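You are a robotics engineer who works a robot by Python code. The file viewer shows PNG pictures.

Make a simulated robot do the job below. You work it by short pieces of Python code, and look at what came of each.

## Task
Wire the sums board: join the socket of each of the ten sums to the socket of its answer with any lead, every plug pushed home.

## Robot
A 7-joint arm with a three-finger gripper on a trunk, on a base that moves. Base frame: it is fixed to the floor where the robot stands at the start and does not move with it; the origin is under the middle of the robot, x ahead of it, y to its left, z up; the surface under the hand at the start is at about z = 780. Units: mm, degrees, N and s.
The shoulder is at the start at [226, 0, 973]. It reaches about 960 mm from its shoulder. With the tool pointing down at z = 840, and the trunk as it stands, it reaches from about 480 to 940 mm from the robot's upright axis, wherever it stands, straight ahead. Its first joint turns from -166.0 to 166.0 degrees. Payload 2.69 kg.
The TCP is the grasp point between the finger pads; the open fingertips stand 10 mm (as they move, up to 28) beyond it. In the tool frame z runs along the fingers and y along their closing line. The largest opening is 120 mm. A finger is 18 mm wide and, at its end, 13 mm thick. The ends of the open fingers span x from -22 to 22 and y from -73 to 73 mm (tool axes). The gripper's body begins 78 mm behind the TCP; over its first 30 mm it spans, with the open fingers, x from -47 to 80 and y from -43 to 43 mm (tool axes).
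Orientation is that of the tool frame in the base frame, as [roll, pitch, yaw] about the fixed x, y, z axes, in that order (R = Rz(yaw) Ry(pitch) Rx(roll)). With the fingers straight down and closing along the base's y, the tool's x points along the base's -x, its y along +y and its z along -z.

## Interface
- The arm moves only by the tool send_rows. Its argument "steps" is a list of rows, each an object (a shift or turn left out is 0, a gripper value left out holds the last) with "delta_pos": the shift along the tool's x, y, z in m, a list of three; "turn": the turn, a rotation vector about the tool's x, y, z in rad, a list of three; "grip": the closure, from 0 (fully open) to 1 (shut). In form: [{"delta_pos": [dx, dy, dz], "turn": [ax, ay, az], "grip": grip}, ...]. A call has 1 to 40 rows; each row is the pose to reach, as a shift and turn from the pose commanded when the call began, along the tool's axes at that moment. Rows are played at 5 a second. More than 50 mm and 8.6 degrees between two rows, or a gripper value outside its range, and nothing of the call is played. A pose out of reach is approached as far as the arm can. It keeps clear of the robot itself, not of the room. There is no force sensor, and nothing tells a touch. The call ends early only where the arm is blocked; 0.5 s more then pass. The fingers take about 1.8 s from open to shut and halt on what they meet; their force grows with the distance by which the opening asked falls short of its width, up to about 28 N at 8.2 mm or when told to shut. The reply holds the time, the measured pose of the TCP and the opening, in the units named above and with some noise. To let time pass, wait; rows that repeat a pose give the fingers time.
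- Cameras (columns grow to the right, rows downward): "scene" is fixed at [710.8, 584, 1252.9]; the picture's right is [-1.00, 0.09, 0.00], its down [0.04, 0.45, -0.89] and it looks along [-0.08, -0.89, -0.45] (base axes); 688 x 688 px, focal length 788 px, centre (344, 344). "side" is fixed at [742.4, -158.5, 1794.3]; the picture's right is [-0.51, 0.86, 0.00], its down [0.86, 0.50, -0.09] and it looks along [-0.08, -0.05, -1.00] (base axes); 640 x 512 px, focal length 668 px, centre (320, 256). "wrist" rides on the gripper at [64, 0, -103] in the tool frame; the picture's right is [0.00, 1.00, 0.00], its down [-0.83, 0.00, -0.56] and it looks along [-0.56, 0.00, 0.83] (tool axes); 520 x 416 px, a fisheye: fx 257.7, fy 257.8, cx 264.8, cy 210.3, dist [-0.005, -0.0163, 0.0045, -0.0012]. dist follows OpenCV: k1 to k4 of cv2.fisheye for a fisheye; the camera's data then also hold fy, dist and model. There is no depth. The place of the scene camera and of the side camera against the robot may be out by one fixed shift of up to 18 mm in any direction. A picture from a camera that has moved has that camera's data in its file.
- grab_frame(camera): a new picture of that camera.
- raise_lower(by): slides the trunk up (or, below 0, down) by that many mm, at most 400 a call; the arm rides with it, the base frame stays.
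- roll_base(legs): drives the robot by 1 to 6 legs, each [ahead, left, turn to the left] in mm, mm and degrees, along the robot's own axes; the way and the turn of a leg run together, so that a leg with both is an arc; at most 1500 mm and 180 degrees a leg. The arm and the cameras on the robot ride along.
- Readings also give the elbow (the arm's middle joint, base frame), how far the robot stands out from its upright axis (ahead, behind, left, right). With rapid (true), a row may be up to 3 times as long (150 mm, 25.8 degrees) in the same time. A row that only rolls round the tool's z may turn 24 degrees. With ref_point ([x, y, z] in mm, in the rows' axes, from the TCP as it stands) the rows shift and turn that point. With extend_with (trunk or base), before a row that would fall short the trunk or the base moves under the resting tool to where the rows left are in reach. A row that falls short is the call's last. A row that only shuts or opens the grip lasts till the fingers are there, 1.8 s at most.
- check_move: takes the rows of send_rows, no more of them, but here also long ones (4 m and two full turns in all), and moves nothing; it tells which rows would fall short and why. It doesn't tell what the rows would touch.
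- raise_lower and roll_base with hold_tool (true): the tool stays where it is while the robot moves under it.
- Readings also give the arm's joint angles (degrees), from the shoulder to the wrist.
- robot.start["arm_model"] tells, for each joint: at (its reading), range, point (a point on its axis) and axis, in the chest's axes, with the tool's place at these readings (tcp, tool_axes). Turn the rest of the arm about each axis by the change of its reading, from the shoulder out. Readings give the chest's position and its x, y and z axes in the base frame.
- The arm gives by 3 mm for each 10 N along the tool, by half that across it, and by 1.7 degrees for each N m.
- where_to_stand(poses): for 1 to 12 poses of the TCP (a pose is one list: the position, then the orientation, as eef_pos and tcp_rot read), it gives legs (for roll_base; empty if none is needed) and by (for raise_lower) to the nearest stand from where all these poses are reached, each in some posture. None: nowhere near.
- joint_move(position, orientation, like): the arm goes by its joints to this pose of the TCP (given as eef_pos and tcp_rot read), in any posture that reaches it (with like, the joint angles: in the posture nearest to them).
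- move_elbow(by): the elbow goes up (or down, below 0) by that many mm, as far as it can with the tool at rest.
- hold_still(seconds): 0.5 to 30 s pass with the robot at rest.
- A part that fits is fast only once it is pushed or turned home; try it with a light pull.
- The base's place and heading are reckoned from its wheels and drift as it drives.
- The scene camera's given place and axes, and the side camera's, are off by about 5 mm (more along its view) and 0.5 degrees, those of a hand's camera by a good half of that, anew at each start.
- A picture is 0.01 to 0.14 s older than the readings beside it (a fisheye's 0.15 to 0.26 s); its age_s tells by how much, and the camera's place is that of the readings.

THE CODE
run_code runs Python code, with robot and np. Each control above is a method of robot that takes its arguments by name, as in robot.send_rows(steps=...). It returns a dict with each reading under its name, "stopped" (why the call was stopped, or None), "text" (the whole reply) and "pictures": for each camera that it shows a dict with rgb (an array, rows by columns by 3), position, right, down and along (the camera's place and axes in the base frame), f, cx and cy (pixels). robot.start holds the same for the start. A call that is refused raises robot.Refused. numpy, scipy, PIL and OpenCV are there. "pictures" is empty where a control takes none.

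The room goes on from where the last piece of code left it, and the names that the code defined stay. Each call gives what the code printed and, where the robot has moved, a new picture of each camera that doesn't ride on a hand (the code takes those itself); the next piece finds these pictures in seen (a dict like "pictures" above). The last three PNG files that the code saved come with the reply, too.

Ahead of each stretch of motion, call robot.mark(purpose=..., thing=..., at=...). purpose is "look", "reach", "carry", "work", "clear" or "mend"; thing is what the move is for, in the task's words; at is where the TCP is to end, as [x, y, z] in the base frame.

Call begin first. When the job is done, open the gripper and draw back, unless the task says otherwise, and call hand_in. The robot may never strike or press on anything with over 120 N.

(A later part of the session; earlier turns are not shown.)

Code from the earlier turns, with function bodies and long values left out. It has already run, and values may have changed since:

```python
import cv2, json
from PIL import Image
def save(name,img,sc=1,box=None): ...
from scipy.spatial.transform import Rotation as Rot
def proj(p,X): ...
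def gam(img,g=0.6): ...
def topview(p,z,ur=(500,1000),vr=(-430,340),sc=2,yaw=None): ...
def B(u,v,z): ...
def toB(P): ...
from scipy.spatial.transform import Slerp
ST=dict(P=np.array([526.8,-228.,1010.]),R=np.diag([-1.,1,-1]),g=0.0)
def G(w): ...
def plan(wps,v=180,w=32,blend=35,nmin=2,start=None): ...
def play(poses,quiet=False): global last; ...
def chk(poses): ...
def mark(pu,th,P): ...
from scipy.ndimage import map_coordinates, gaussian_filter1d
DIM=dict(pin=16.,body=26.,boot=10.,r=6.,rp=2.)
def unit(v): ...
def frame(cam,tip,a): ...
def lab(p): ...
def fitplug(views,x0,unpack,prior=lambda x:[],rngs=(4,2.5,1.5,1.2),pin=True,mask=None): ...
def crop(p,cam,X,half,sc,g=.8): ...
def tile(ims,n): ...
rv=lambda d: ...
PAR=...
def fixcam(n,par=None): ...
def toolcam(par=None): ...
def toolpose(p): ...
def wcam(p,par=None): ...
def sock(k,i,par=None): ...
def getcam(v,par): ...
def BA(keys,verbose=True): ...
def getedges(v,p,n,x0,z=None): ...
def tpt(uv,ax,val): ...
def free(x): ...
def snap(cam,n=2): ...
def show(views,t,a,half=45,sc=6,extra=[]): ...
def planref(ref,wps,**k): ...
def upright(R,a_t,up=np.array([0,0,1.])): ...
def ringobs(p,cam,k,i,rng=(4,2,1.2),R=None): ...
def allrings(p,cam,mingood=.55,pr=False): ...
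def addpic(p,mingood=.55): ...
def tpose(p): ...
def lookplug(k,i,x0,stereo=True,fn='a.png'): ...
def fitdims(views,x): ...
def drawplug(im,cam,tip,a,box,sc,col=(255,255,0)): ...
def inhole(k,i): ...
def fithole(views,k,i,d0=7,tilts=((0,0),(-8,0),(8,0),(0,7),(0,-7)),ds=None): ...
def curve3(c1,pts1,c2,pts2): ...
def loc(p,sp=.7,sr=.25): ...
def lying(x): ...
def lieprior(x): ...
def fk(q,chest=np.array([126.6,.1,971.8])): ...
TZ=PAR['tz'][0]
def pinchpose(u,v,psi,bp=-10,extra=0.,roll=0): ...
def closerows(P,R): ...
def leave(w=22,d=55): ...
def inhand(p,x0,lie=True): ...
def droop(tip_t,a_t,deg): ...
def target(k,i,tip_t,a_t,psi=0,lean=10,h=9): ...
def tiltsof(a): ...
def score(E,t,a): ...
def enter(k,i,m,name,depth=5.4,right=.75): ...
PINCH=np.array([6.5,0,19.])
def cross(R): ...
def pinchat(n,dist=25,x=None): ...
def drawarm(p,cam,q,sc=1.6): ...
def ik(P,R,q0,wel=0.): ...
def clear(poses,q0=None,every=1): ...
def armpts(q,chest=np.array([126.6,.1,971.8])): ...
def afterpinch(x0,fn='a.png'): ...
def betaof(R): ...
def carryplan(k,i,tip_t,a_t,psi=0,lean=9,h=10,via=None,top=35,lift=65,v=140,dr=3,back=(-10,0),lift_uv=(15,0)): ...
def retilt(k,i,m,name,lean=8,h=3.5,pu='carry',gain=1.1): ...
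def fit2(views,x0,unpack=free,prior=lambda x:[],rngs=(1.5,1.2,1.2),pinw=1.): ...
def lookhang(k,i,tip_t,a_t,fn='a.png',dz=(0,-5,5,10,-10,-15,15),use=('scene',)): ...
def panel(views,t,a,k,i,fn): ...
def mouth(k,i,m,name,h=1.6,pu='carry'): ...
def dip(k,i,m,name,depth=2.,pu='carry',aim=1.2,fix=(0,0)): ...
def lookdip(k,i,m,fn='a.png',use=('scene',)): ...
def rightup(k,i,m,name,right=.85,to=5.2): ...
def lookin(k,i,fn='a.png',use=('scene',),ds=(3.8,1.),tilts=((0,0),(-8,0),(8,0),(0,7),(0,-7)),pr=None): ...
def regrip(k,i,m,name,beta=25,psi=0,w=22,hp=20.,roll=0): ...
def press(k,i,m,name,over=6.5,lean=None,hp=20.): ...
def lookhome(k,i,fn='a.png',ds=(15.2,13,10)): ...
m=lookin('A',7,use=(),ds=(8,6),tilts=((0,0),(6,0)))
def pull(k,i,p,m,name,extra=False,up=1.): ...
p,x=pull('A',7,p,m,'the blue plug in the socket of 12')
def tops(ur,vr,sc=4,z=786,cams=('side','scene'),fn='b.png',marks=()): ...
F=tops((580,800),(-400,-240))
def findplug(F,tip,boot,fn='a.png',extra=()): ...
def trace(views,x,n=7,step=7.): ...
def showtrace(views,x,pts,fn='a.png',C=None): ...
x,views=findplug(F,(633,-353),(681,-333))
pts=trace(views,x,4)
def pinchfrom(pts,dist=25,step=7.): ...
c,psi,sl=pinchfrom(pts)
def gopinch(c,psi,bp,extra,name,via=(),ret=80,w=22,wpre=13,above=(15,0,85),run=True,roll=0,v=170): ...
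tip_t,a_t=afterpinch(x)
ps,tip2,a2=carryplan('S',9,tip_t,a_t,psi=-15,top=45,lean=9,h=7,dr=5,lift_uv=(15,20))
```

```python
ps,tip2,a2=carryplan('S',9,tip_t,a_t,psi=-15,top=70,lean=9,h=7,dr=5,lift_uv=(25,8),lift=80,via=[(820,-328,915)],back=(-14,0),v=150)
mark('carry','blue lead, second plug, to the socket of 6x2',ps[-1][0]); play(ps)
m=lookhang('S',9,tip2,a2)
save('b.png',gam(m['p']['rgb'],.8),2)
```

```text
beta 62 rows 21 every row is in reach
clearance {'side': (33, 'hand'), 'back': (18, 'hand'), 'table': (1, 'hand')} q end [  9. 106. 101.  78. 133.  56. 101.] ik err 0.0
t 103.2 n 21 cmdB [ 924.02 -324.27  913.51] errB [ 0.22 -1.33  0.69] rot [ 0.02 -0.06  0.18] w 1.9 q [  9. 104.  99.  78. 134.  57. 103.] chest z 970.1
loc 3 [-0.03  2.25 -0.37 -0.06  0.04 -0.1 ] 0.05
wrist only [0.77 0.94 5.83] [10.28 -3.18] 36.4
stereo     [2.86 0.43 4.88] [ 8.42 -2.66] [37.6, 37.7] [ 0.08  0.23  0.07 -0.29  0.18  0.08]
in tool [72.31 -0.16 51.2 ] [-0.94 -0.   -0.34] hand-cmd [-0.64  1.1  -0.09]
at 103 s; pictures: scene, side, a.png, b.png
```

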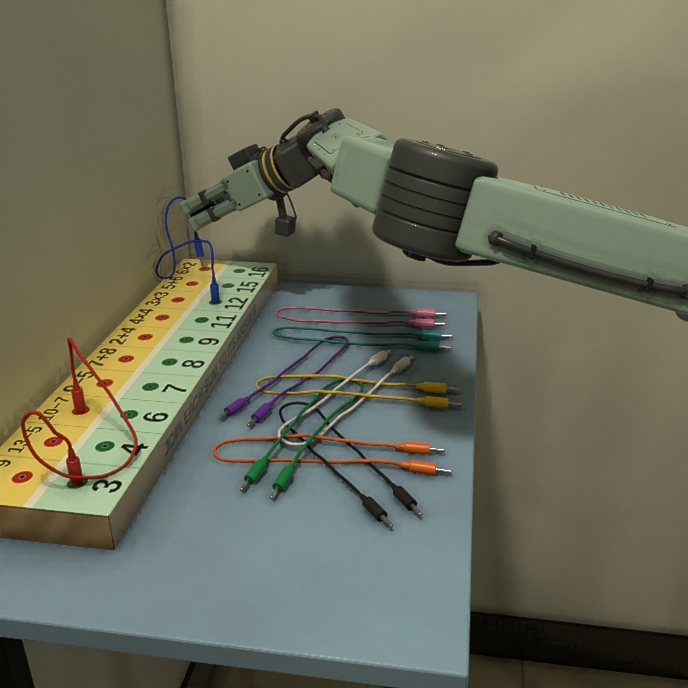

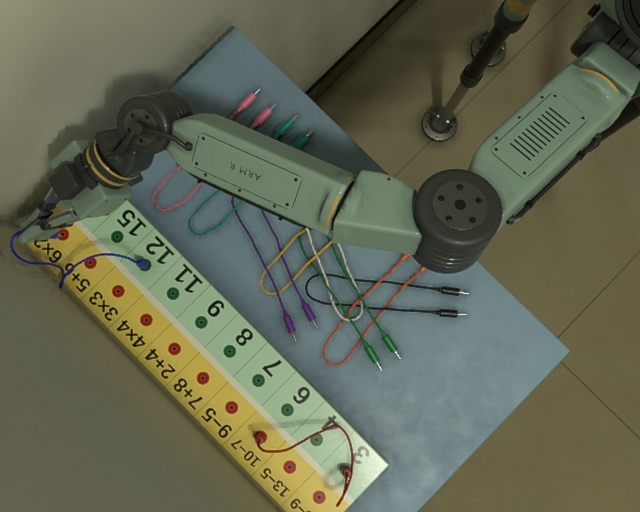

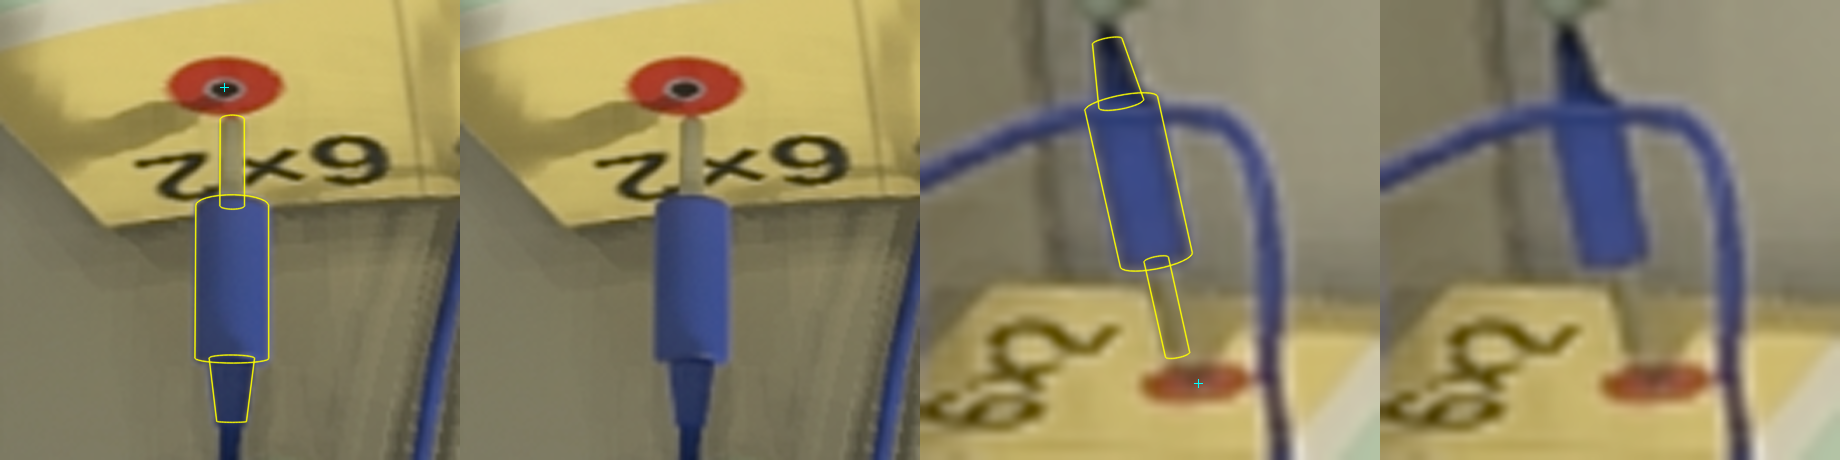

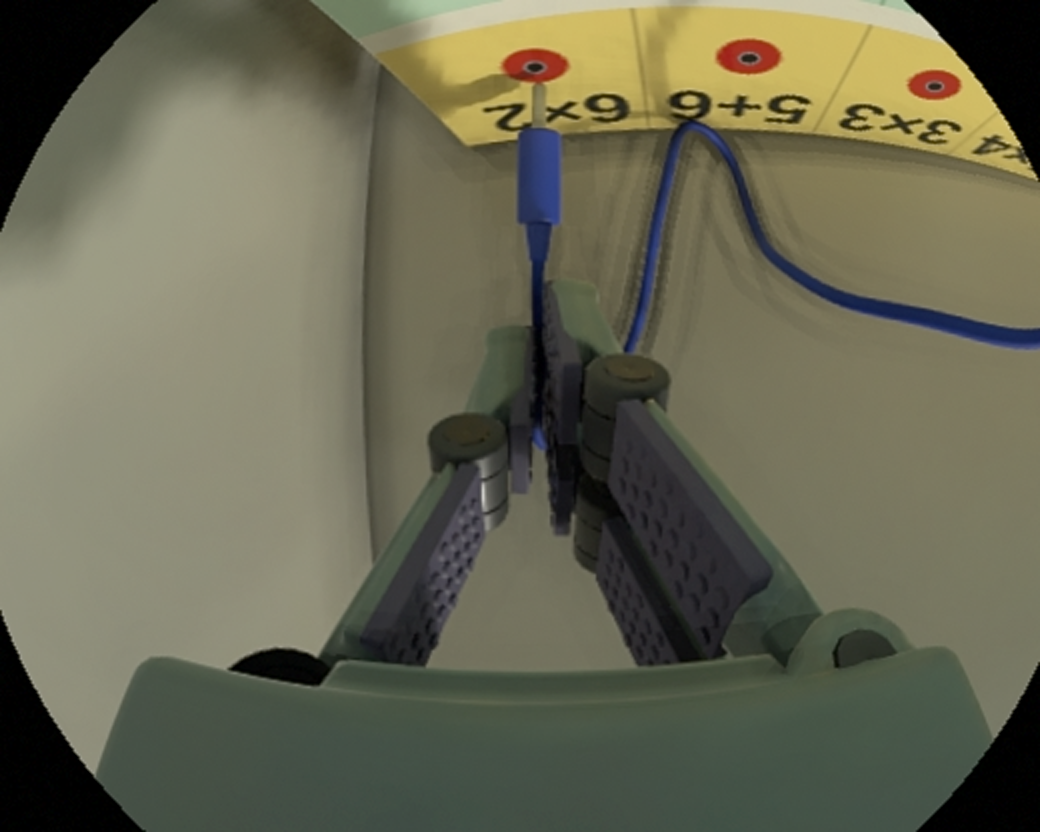

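```python
def err(k,i,m): return toB(m['t']-sock(k,i)+np.r_[m['a'][:2],0]*1.2)
def seat(k,i,m,name):
    "from the hanging plug to the pin standing in the hole; stops where something is off"
    if np.linalg.norm(err(k,i,m)[:2])>1.0 or err(k,i,m)[2]>6: m=mouth(k,i,m,name)
    e=err(k,i,m)
    if np.linalg.norm(e[:2])>1.6 or e[2]<.3: print('CHECK at the mouth',e); return m,False
    m=dip(k,i,m,name)
    if m['x'][0]<1.1: print('NOT IN'); return m,False
    m=rightup(k,i,m,name)
    return m,m['x'][0]>3
m,ok=seat('S',9,m,'blue lead, second plug, into the socket of 6x2'); print(ok)
```

```text
t 104.3 n 4 cmdB [ 920.94 -324.63  910.23] errB [ 0.58 -1.67  0.37] rot [0.03 0.14 0.09] w 1.9 q [  9. 104. 100.  78. 134.  58. 102.] chest z 970.1
loc 3 [-0.08  2.1  -0.39 -0.1   0.05 -0.06] 0.05
wrist only [-1.86  0.05  2.2 ] [ 9.96 -3.09] 37.0
stereo     [-0.55 -0.26  1.72] [ 9.03 -2.87] [39.2, 40.6] [ 0.1  -0.01  0.11 -0.24  0.97  0.2 ]
in tool [72.07 -0.07 50.73] [-0.95 -0.   -0.33] hand-cmd [-0.62  0.61 -0.39]
t 105.5 n 4 cmdB [ 920.96 -324.2   906.51] errB [-0.32  0.15 -0.01] rot [0.03 0.14 0.09] w 1.9 q [  9. 104. 100.  78. 135.  57. 102.] chest z 970.1
loc 3 [-0.16  1.72 -0.73 -0.06  0.05 -0.07] 0.05
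tip [ 0.03 -0.01 -2.39] lean [ 7.75 -2.32] at the surface [ 0.35 -0.11] [26.7, 29.9]
t 106.8 n 3 cmdB [ 915.57 -322.59  904.05] errB [-0.03 -0.91 -0.35] rot [-0.    0.05  0.19] w 1.9 q [  8. 104. 100.  80. 135.  58. 101.] chest z 970.1
loc 3 [ 0.62  1.6  -0.01 -0.04 -0.01 -0.09] 0.04
in hole: depth,tilts,offset [ 3.06 -2.25 -0.08  0.02  0.01] [28.5, 33.4]
hole in tool [65.97 -0.39 53.66] hand-cmd [0.01 0.56 0.08]
True
at 107 s; pictures: scene, side, a.png
```

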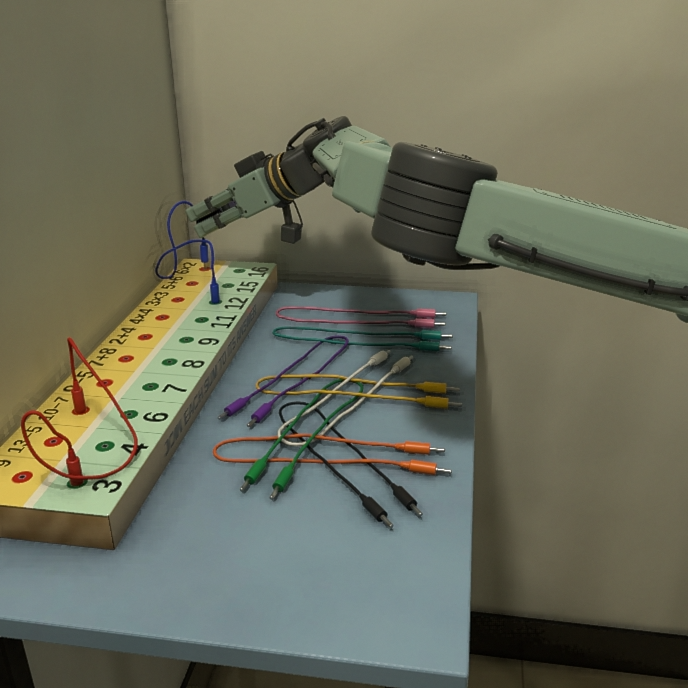

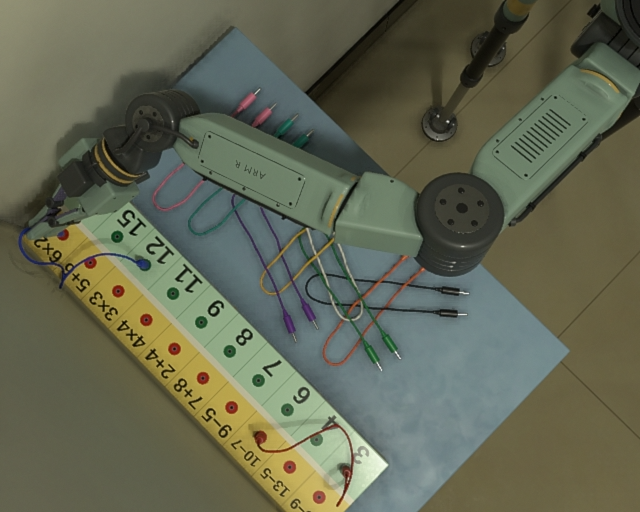

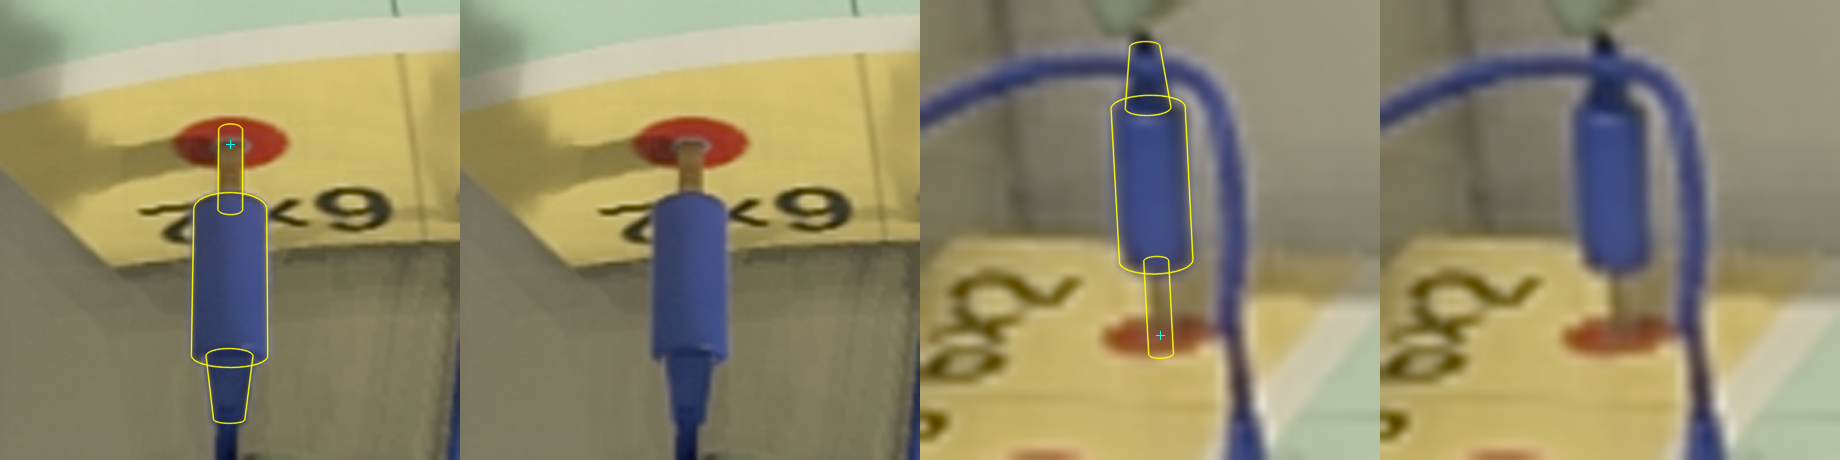

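```python
m=regrip('S',9,m,'blue lead, second plug',beta=33,psi=-12)
def scenezoom(k,i,m,fn='b.png'):
    sc=snap('scene',5); cs=fixcam('scene'); px=np.linalg.norm(proj(cs,sock(k,i)+B(1,0,0))-proj(cs,sock(k,i))); h=int(32*px); s2=230/h
    im,box=crop(sc,cs,sock(k,i)+[0,0,22],h,s2,.65); im2=im.copy(); drawplug(im2,cs,m['t'],m['a'],box,s2); Image.fromarray(np.hstack([im2,im])).save(fn)
scenezoom('S',9,m)
```

```text
every row is in reach
t 109.7 n 10 cmdB [ 926.04 -325.46  872.6 ] errB [-0.15 -0.12  1.2 ] rot [ 0.12 -0.23 -0.09] w 18.0 q [ 22. 101.  94.  47. 102.  70. 134.] chest z 970.1
loc 5 [-1.14  1.72  0.87 -0.02 -0.14 -0.06] 0.08
in hole: depth,tilts,offset [ 3.04 -6.17 -3.44 -0.01 -0.24] [25.3]
hole in tool [23.31 -0.15 48.49] hand-cmd [-2.08  0.89  1.31]
at 110 s; pictures: scene, side, a.png, b.png
```

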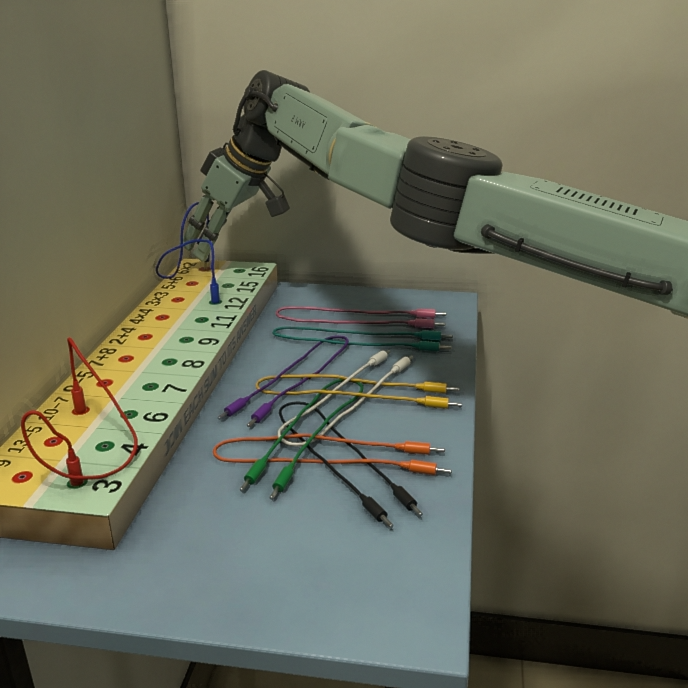

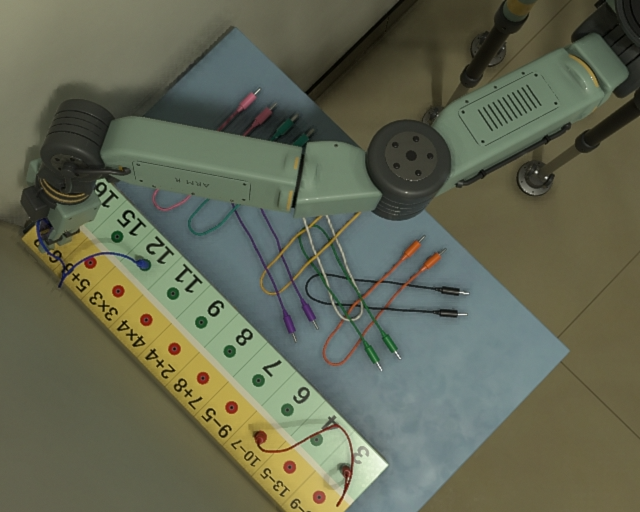

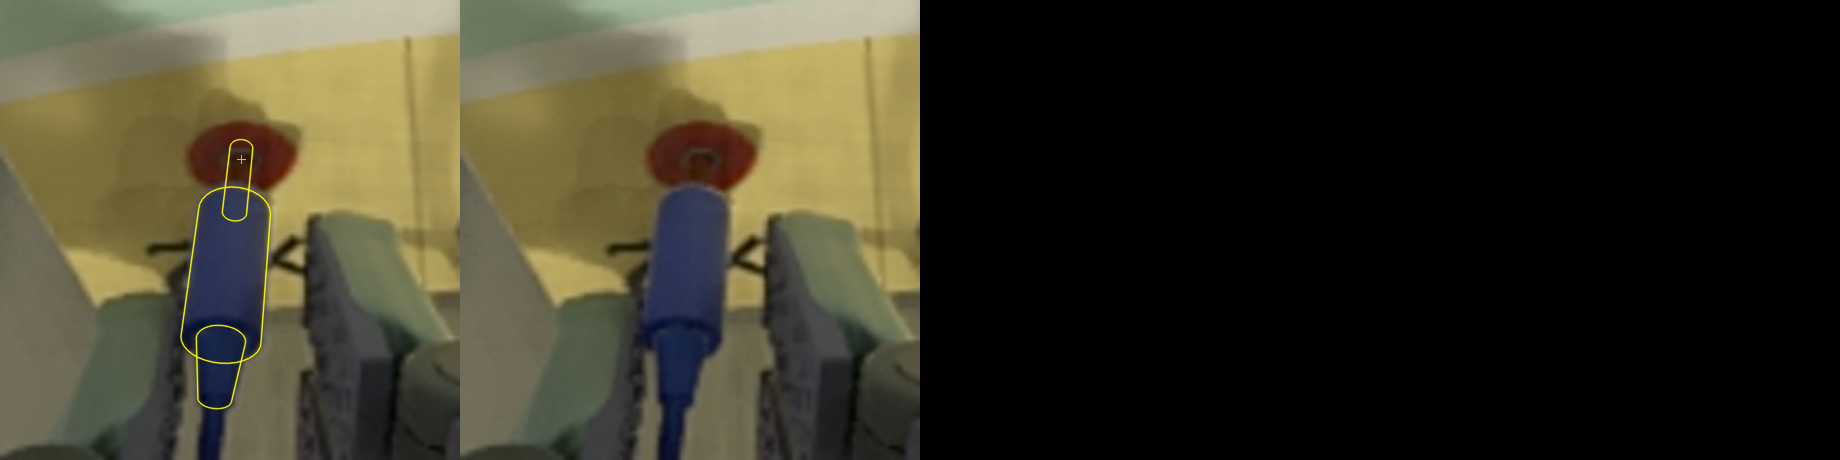

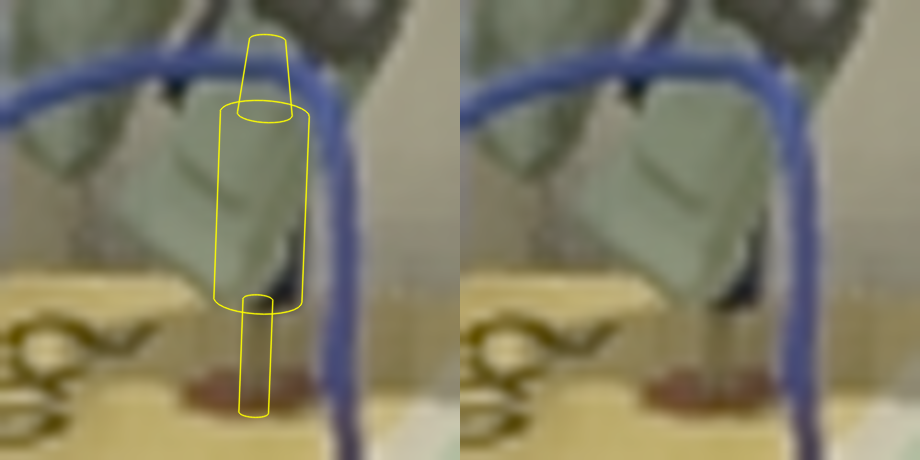

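```python
def fwd(R):
    f=unit(np.cross(R[:,1],[0,0,1.])); return f*np.sign(f@(R[:,2]-R[:,0]))
def grasp(k,i,m,name,hp=20.5,follow=1.):
    Hh=sock(k,i); Pm,Rm=tpose(m['p']); R=ST['R']; fw=fwd(R)
    l=np.degrees(np.arcsin(m['a']@fw))*follow; gap=DIM['pin']-m['x'][0]
    d=Hh+(gap+hp)*(fw*np.sin(np.radians(l))+[0,0,np.cos(np.radians(l))])-(Pm+Rm@PINCH); P=ST['P']+d
    ps=[(ST['P']+d*.7,R,G(15)),(P,R,G(11)),(P,R,G(4)),(P,R,G(4))]
    print('shift',toB(d)); mark('reach',name+': grip its body',P); play(ps)
    m2=lookin(k,i,use=(),ds=(m['x'][0],),pr=m['x'][0],tilts=((m['x'][1],0),(0,0),(8,0),(-8,0)))
    Pm,Rm=tpose(m2['p']); t,a=(m2['t']-Pm)@Rm,m2['a']@Rm
    print('axis x at z=26,19 and body top',(t+a*(26-t[2])/a[2])[0].round(1),(t+a*(19-t[2])/a[2])[0].round(1),(t+41*a).round(1))
    m2['n0']=Pm-ST['P']; return m2
def push(k,i,m,name,over=6.5,lean=None):
    Hh=sock(k,i); Pm,Rm=tpose(m['p']); R=ST['R']; fw=fwd(R); P=ST['P'].copy()
    l=np.degrees(np.arcsin(m['a']@fw)) if lean is None else lean
    gap=DIM['pin']-m['x'][0]-.4; Hc=Hh+(P-Pm)-[0,0,1.5]; ax=np.cross([0,0,1.],fw); tot=gap+over; ps=[]
    dy=R[:,1]*(((Hh-Pm)@Rm)[1]+.3)*.7
    steps=((.03,.6),(.1,1),(.32,1),(.54,1),(.74,1),(.9,1),(1,1),(1,1)) if abs(l)>3 else ((.07,1),(.3,1),(.54,1),(.74,1),(.9,1),(1,1),(1,1))
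    for f,fl in steps:
        M=Rot.from_rotvec(ax*np.radians(-l*fl)).as_matrix(); dd=tot*f; defl=max(min(dd*.3,2.5),dd-gap)
        ps.append((Hc+M@(P-Hc)+dy-[0,0,dd]-cross(M@R)*defl,M@R,G(4)))
    print('lean',round(l,1),'gap',round(gap,1))
    mark('work','press home '+name,ps[-1][0]); play(ps)
    return lookhome(k,i)
m=grasp('S',9,m,'blue lead, second plug')
scenezoom('S',9,m)
```

```text
shift [-0.98  0.08 -0.94]
t 111.2 n 4 cmdB [ 925.06 -325.38  871.66] errB [-0.09 -0.24  0.84] rot [ 0.2  -0.25 -0.04] w 11.6 q [ 22. 101.  95.  48. 102.  70. 134.] chest z 970.1
loc 5 [-0.41  2.32  0.26 -0.06 -0.13 -0.08] 0.06
in hole: depth,tilts,offset [ 3.04 -9.44  3.08  0.01  0.16] [22.8]
hole in tool [22.13 -1.1  47.45] hand-cmd [-1.43  1.79  0.73]
axis x at z=26,19 and body top 12.8 9.8 [ 7.  -0.2 12.6]
at 111 s; pictures: scene, side, a.png, b.png
```

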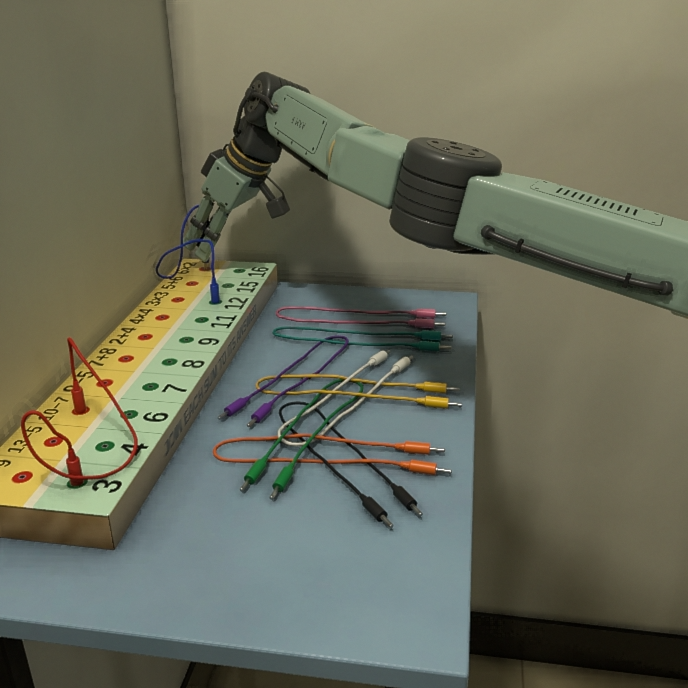

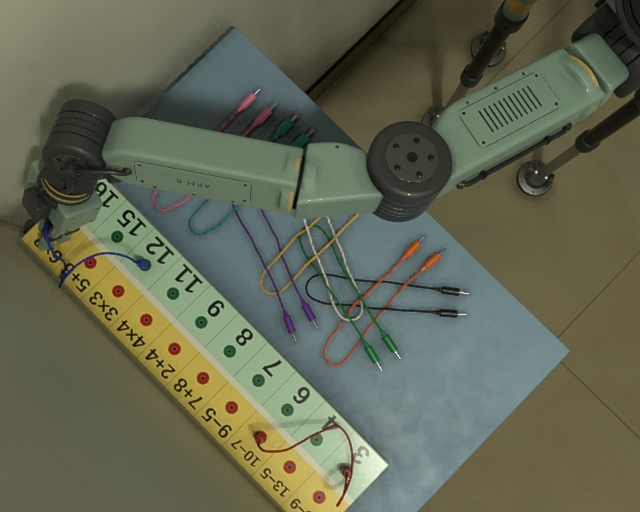

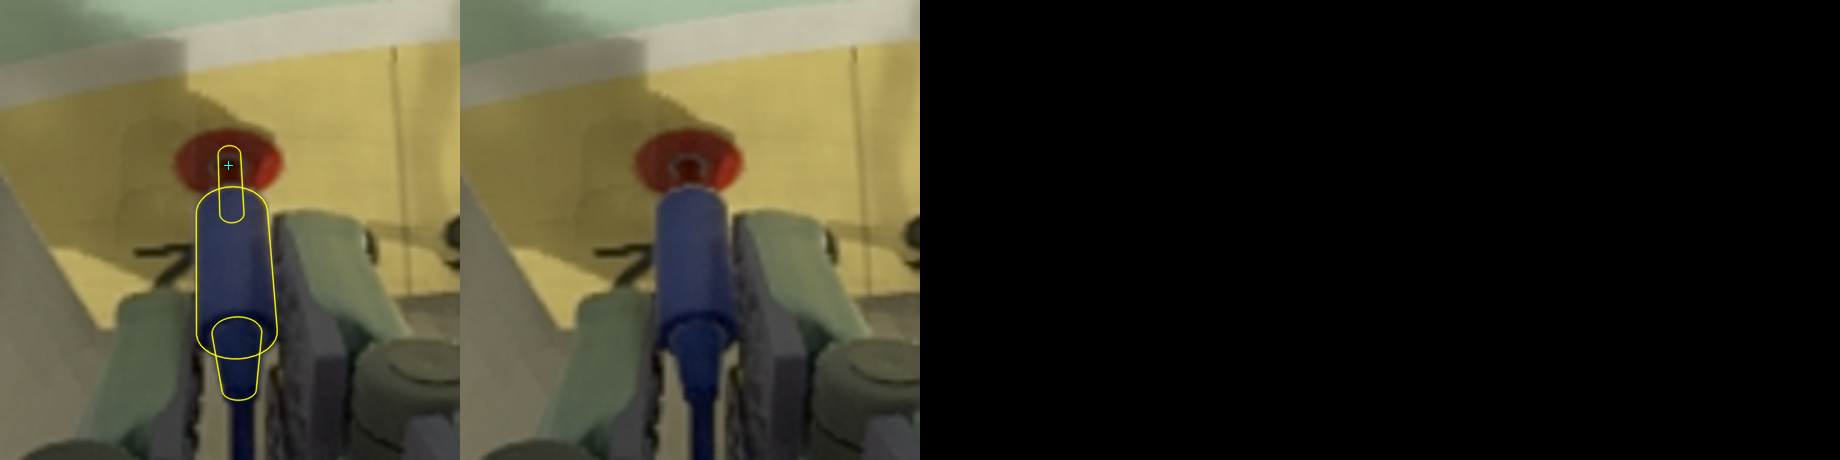

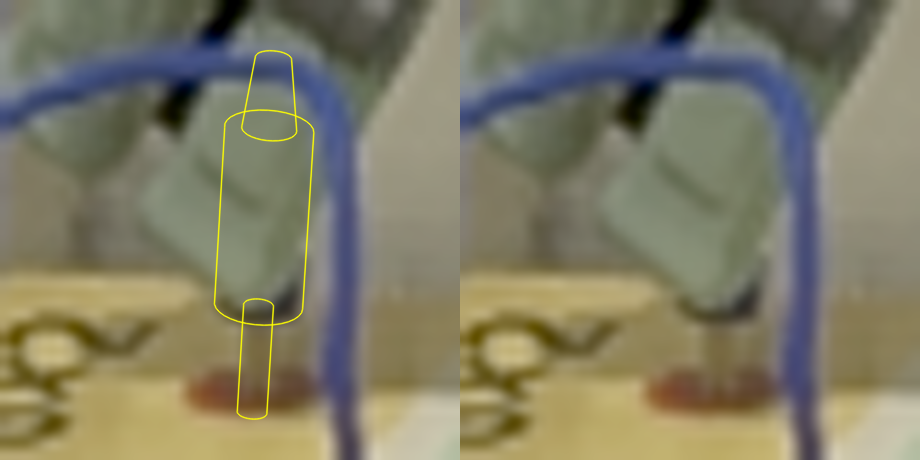

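```python
p,x=push('S',9,m,'the blue plug in the socket of 6x2',lean=-8)
```

```text
lean -8 gap 12.2
t 113.0 n 8 cmdB [ 933.61 -327.76  853.52] errB [-2.3   0.79  5.68] rot [ 0.2  -0.35 -0.28] w 11.6 q [ 36.  98.  92.  18.  98.  75. 152.] chest z 974.4
loc 4 [-0.28  2.12  2.86 -0.04 -0.27 -0.08] 0.07
hand vs cmd [-1.73  2.47  7.02] hole in tool [17.96 -1.23 35.7 ]
GAP 0.71 [-0.12  1.51  0.03  0.21] 18.2
at 113 s; pictures: scene, side, a.png
```

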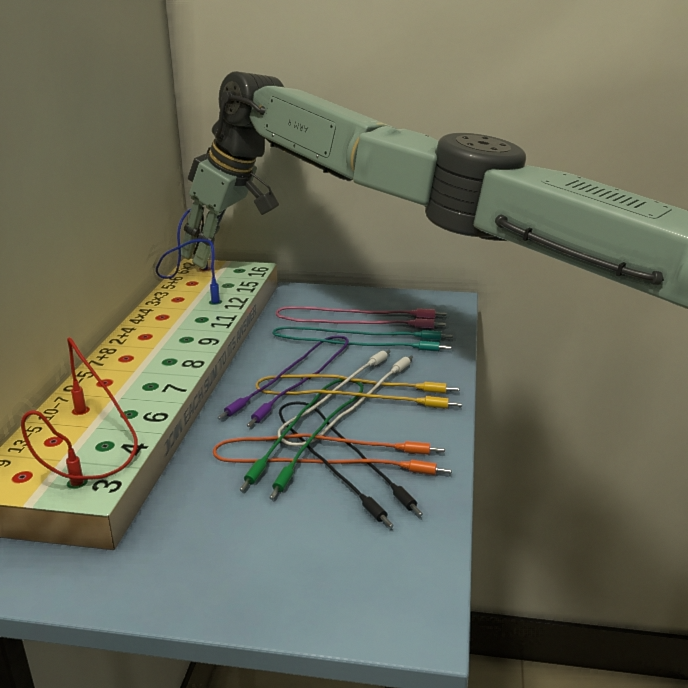

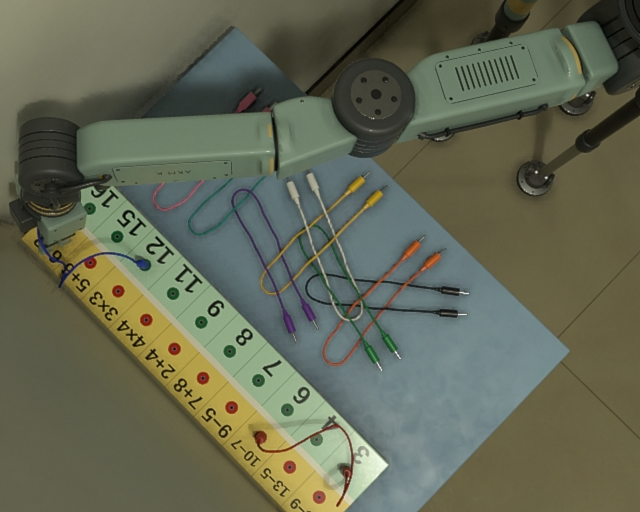

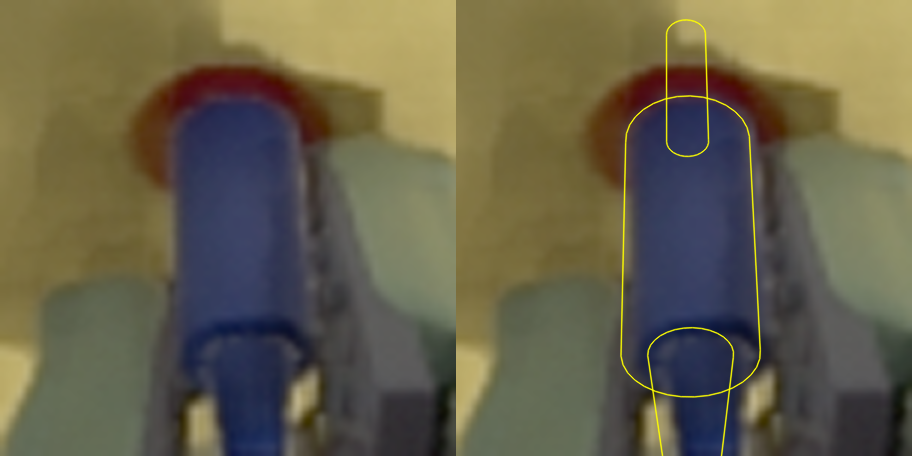

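```python
p,x=pull('S',9,p,m,'the blue plug in the socket of 6x2',extra=True)
F=tops((540,1000),(-400,-100),sc=2,z=830,cams=('side',))
```

```text
t 114.2 n 5 cmdB [ 933.1  -327.04  860.81] errB [-1.55 -0.07 -1.71] rot [ 0.33 -0.17 -0.33] w 11.6 q [ 38.  99.  95.  14.  94.  75. 154.] chest z 973.5
loc 5 [ 0.4   2.26  0.41 -0.   -0.17  0.  ] 0.07
hand vs cmd [-0.98  1.65 -0.34] hole in tool [17.98 -1.21 35.62]
GAP 0.67 [-0.15  1.59  0.03  0.18] 18.8
at 114 s; pictures: scene, side, a.png, b.png
```

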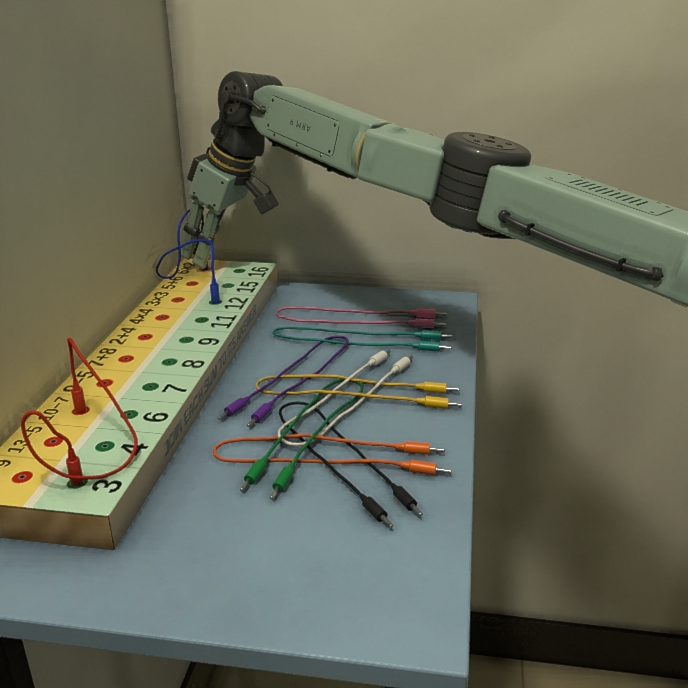

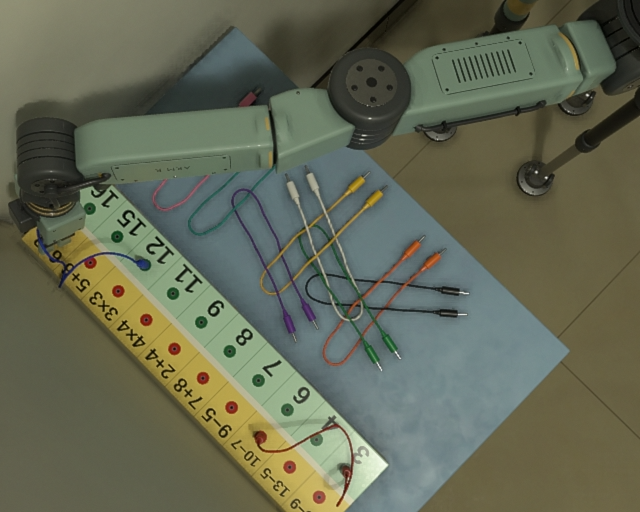

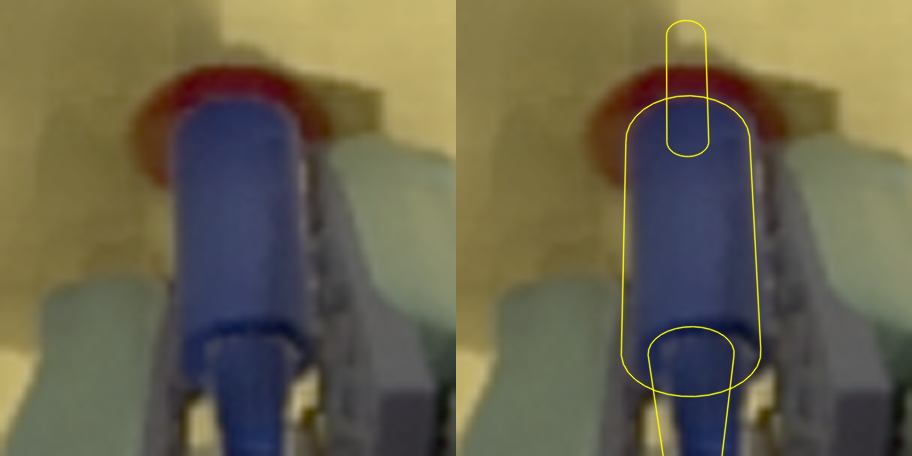

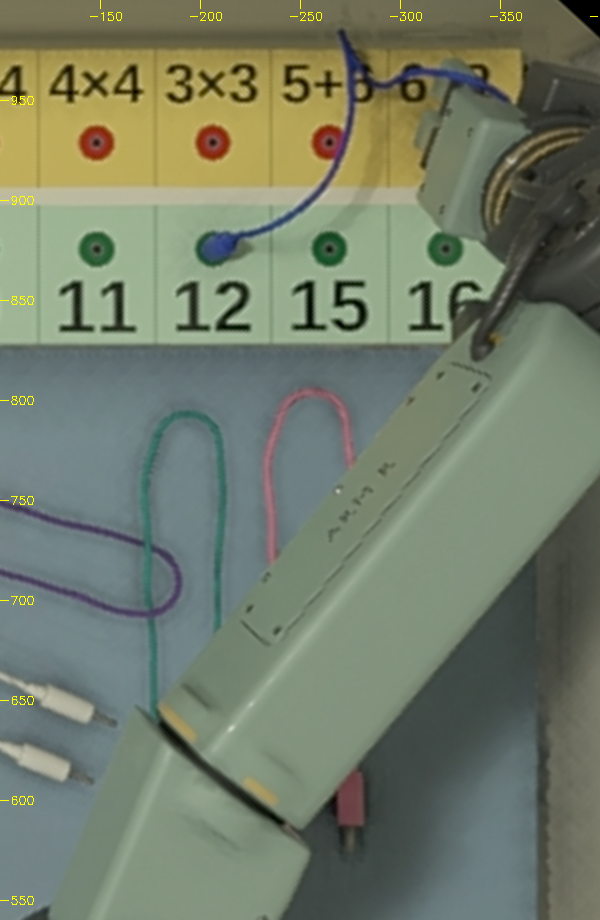

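```python
c,psi=pinchat('pink_a'); print(c,psi)
gopinch(c,psi+1,-7,.4,'pink lead, first plug',via=[(800,-290,950)],ret=85)
x=PAR['pink_a']; tip_t,a_t=afterpinch([x[0],x[1],TZ+5.7,x[2],0])
F={n:snap(n,3) for n in ('side','scene')}; views=[(fixcam(n),q) for n,q in F.items()]
def arch(views,k,i,n=45,col=(0,255,255)):
    pts=trace(views,(sock(k,i)-[0,0,DIM['pin']-.4],unit([1e-3,0,1.])),n=n,step=8.); return pts
def showarch(views,ptsl,C,fn='b.png',half=130):
    ims=[]
    for cam,q in views:
        px=np.linalg.norm(proj(cam,C+B(1,0,0))-proj(cam,C)); h=int(half*px); s2=400/h
        im,box=crop(q,cam,C,h,s2,.8)
        for pts in ptsl:
            for z in (proj(cam,pts)-box[:2]+.5)*s2-.5: cv2.circle(im,(int(round(z[0])),int(round(z[1]))),2,(0,255,255),-1)
        ims.append(im)
    Image.fromarray(tile(ims,2)).save(fn)
pts=arch(views,'A',7,24); showarch(views,[pts],B(900,-240,860)); print((toB(pts)-[0,0,820.6]).round().tolist())
```

```text
[ 641.25 -253.84] 0.3153195870546757
18 every row is in reach
clearance {'side': (32, 'hand'), 'back': (12, 'hand'), 'table': (1, 'hand')} q end [  3. 101.  90.  91.  72.  91.  99.] ik err 0.0
t 119.2 n 21 cmdB [ 644.2  -253.77  808.22] errB [-0.34  0.28 -0.12] rot [-0.09 -0.3  -0.21] w 3.0 q [ 3. 98. 88. 91. 76. 93. 99.] chest z 973.9
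in hand [ 565.1  -257.28  786.98    1.94    2.7 ] 0.23 tip [75.87 -0.98 31.17] axis [-0.99  0.01 -0.17]
[[877.0, -209.0, 36.0], [877.0, -210.0, 44.0], [877.0, -209.0, 52.0], [875.0, -208.0, 59.0], [874.0, -208.0, 67.0], [873.0, -208.0, 75.0], [873.0, -205.0, 83.0], [871.0, -199.0, 88.0], [870.0, -192.0, 92.0], [868.0, -185.0, 95.0], [864.0, -178.0, 97.0], [861.0, -171.0, 99.0], [859.0, -164.0, 101.0], [856.0, -157.0, 103.0], [853.0, -150.0, 103.0], [849.0, -143.0, 101.0], [847.0, -135.0, 101.0], [846.0, -127.0, 101.0], [844.0, -120.0, 99.0], [842.0, -113.0, 96.0], [840.0, -105.0, 94.0], [837.0, -98.0, 92.0], [835.0, -90.0, 90.0], [831.0, -84.0, 88.0], [829.0, -76.0, 88.0]]
at 119 s; pictures: scene, side, a.png, b.png
```

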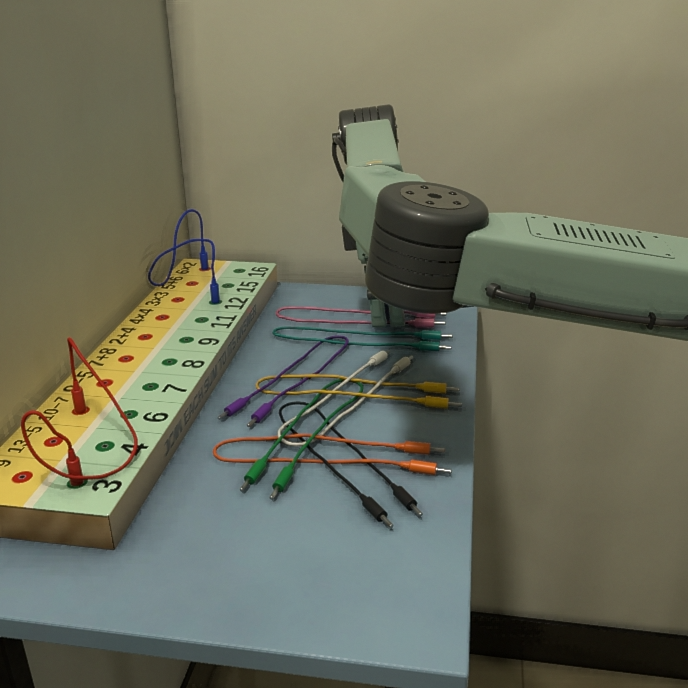

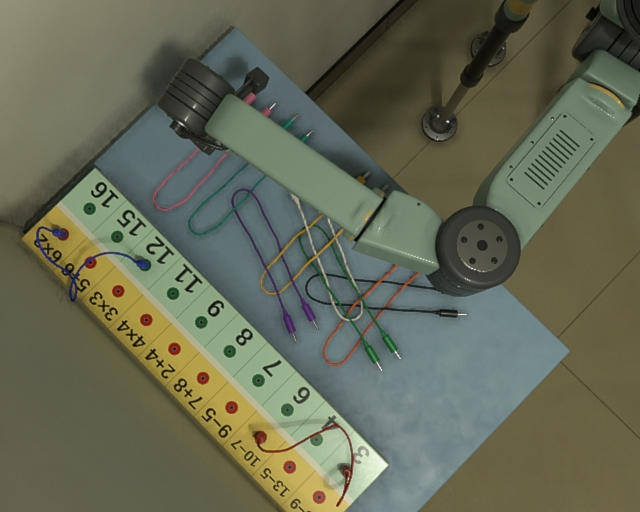

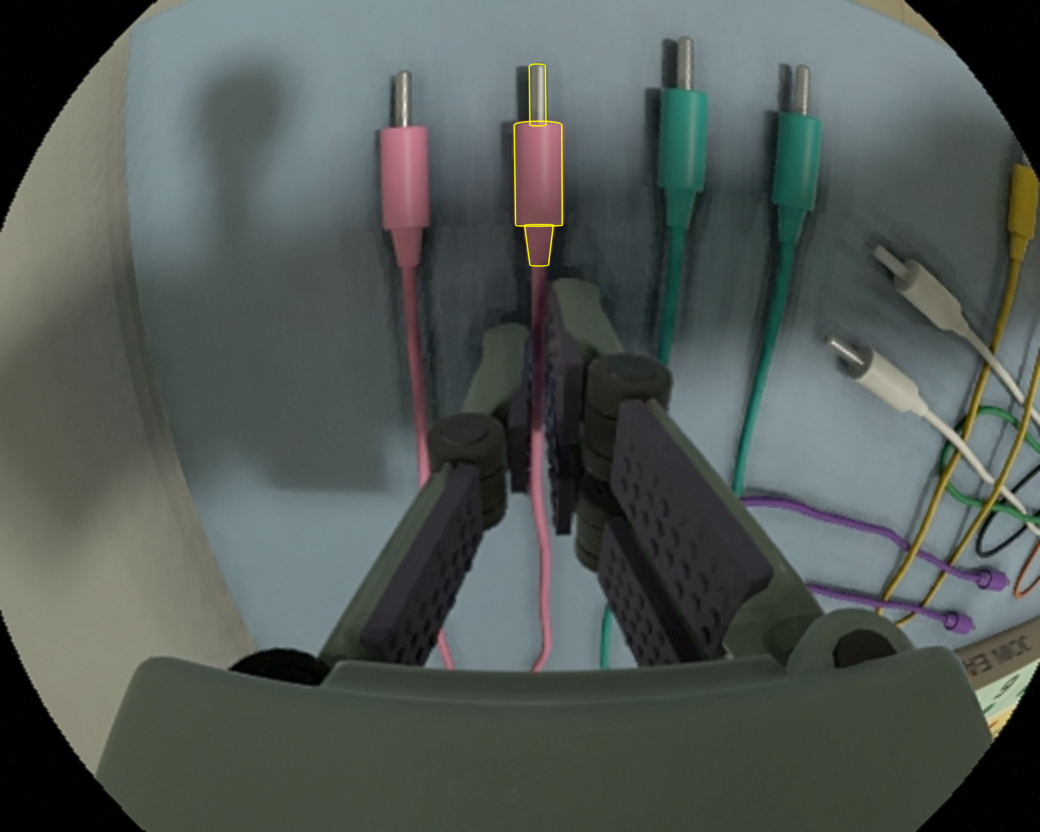

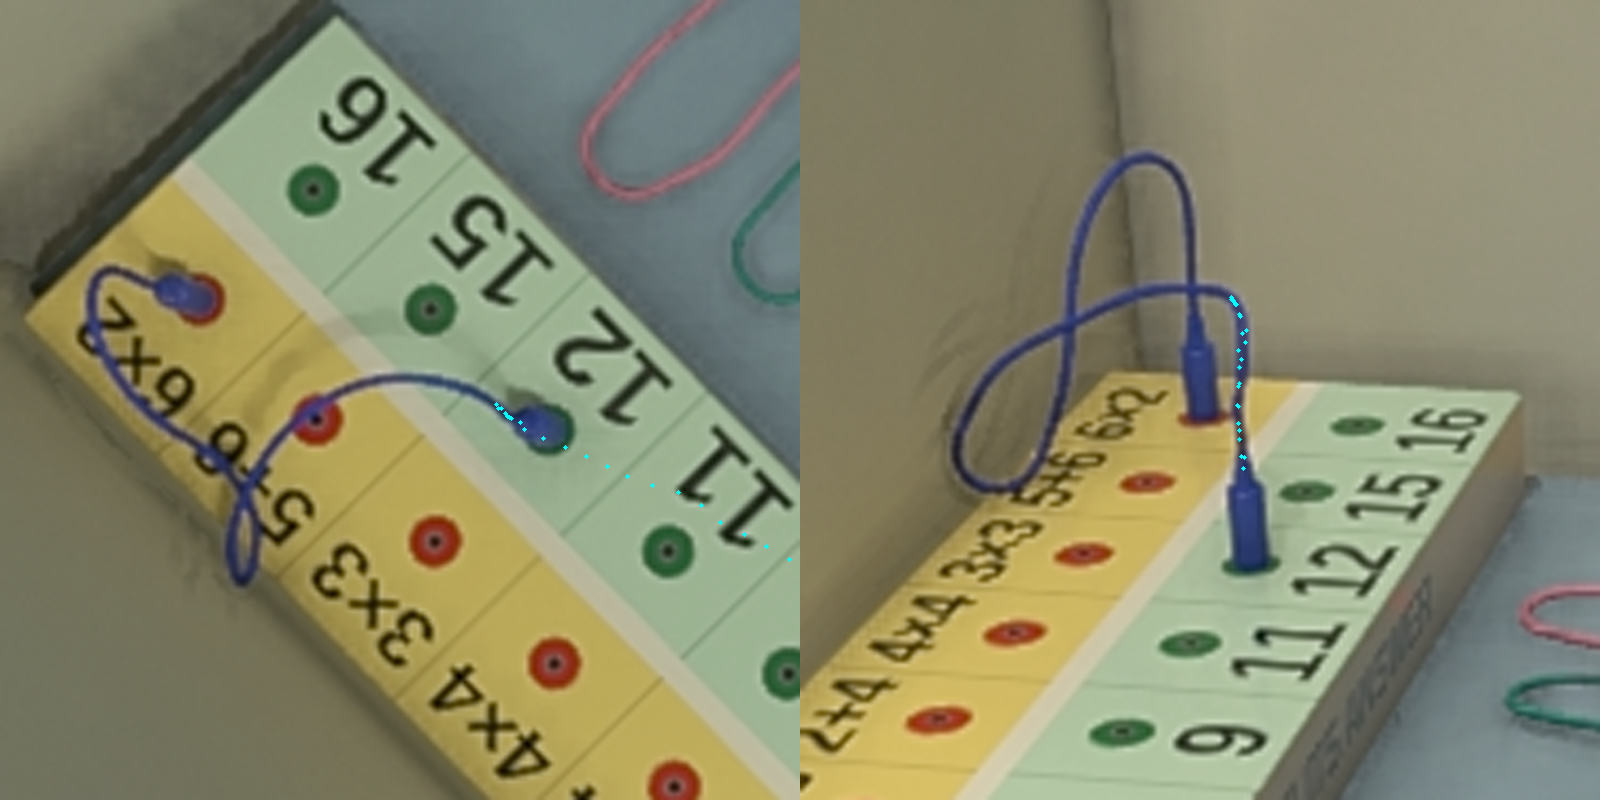

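```python
ps,tip2,a2=carryplan('A',6,tip_t,a_t,psi=-5,top=40,lean=9,h=7,dr=3)
mark('carry','pink lead, first plug, to the socket of 11',ps[-1][0]); play(ps)
m=lookhang('A',6,tip2,a2)
save('b.png',gam(m['p']['rgb'],.8),2)
```

```text
beta 68 rows 19 every row is in reach
clearance {'side': (103, 'hand'), 'back': (73, 'hand'), 'table': (0, 'hand')} q end [-16. 105.  97. 109. 149.  69.  86.] ik err 0.0
t 123.6 n 19 cmdB [ 872.45 -149.38  910.26] errB [-0.82 -1.11  0.44] rot [ 0.06 -0.04 -0.03] w 3.0 q [-16. 104.  97. 109. 150.  69.  87.] chest z 974.2
loc 11 [-0.41  1.5  -0.37  0.04 -0.18 -0.01] 0.06
wrist only [ 4.06 -1.32  5.52] [8.18 0.78] 34.4
stereo     [ 7.36 -1.6   4.37] [6.73 0.9 ] [36.7, 38.6] [ 0.21  0.39 -0.03 -0.03 -0.3   0.06]
in tool [74.23 -2.35 43.43] [-0.97  0.04 -0.25] hand-cmd [-1.56  0.48 -0.34]
at 124 s; pictures: scene, side, a.png, b.png
```

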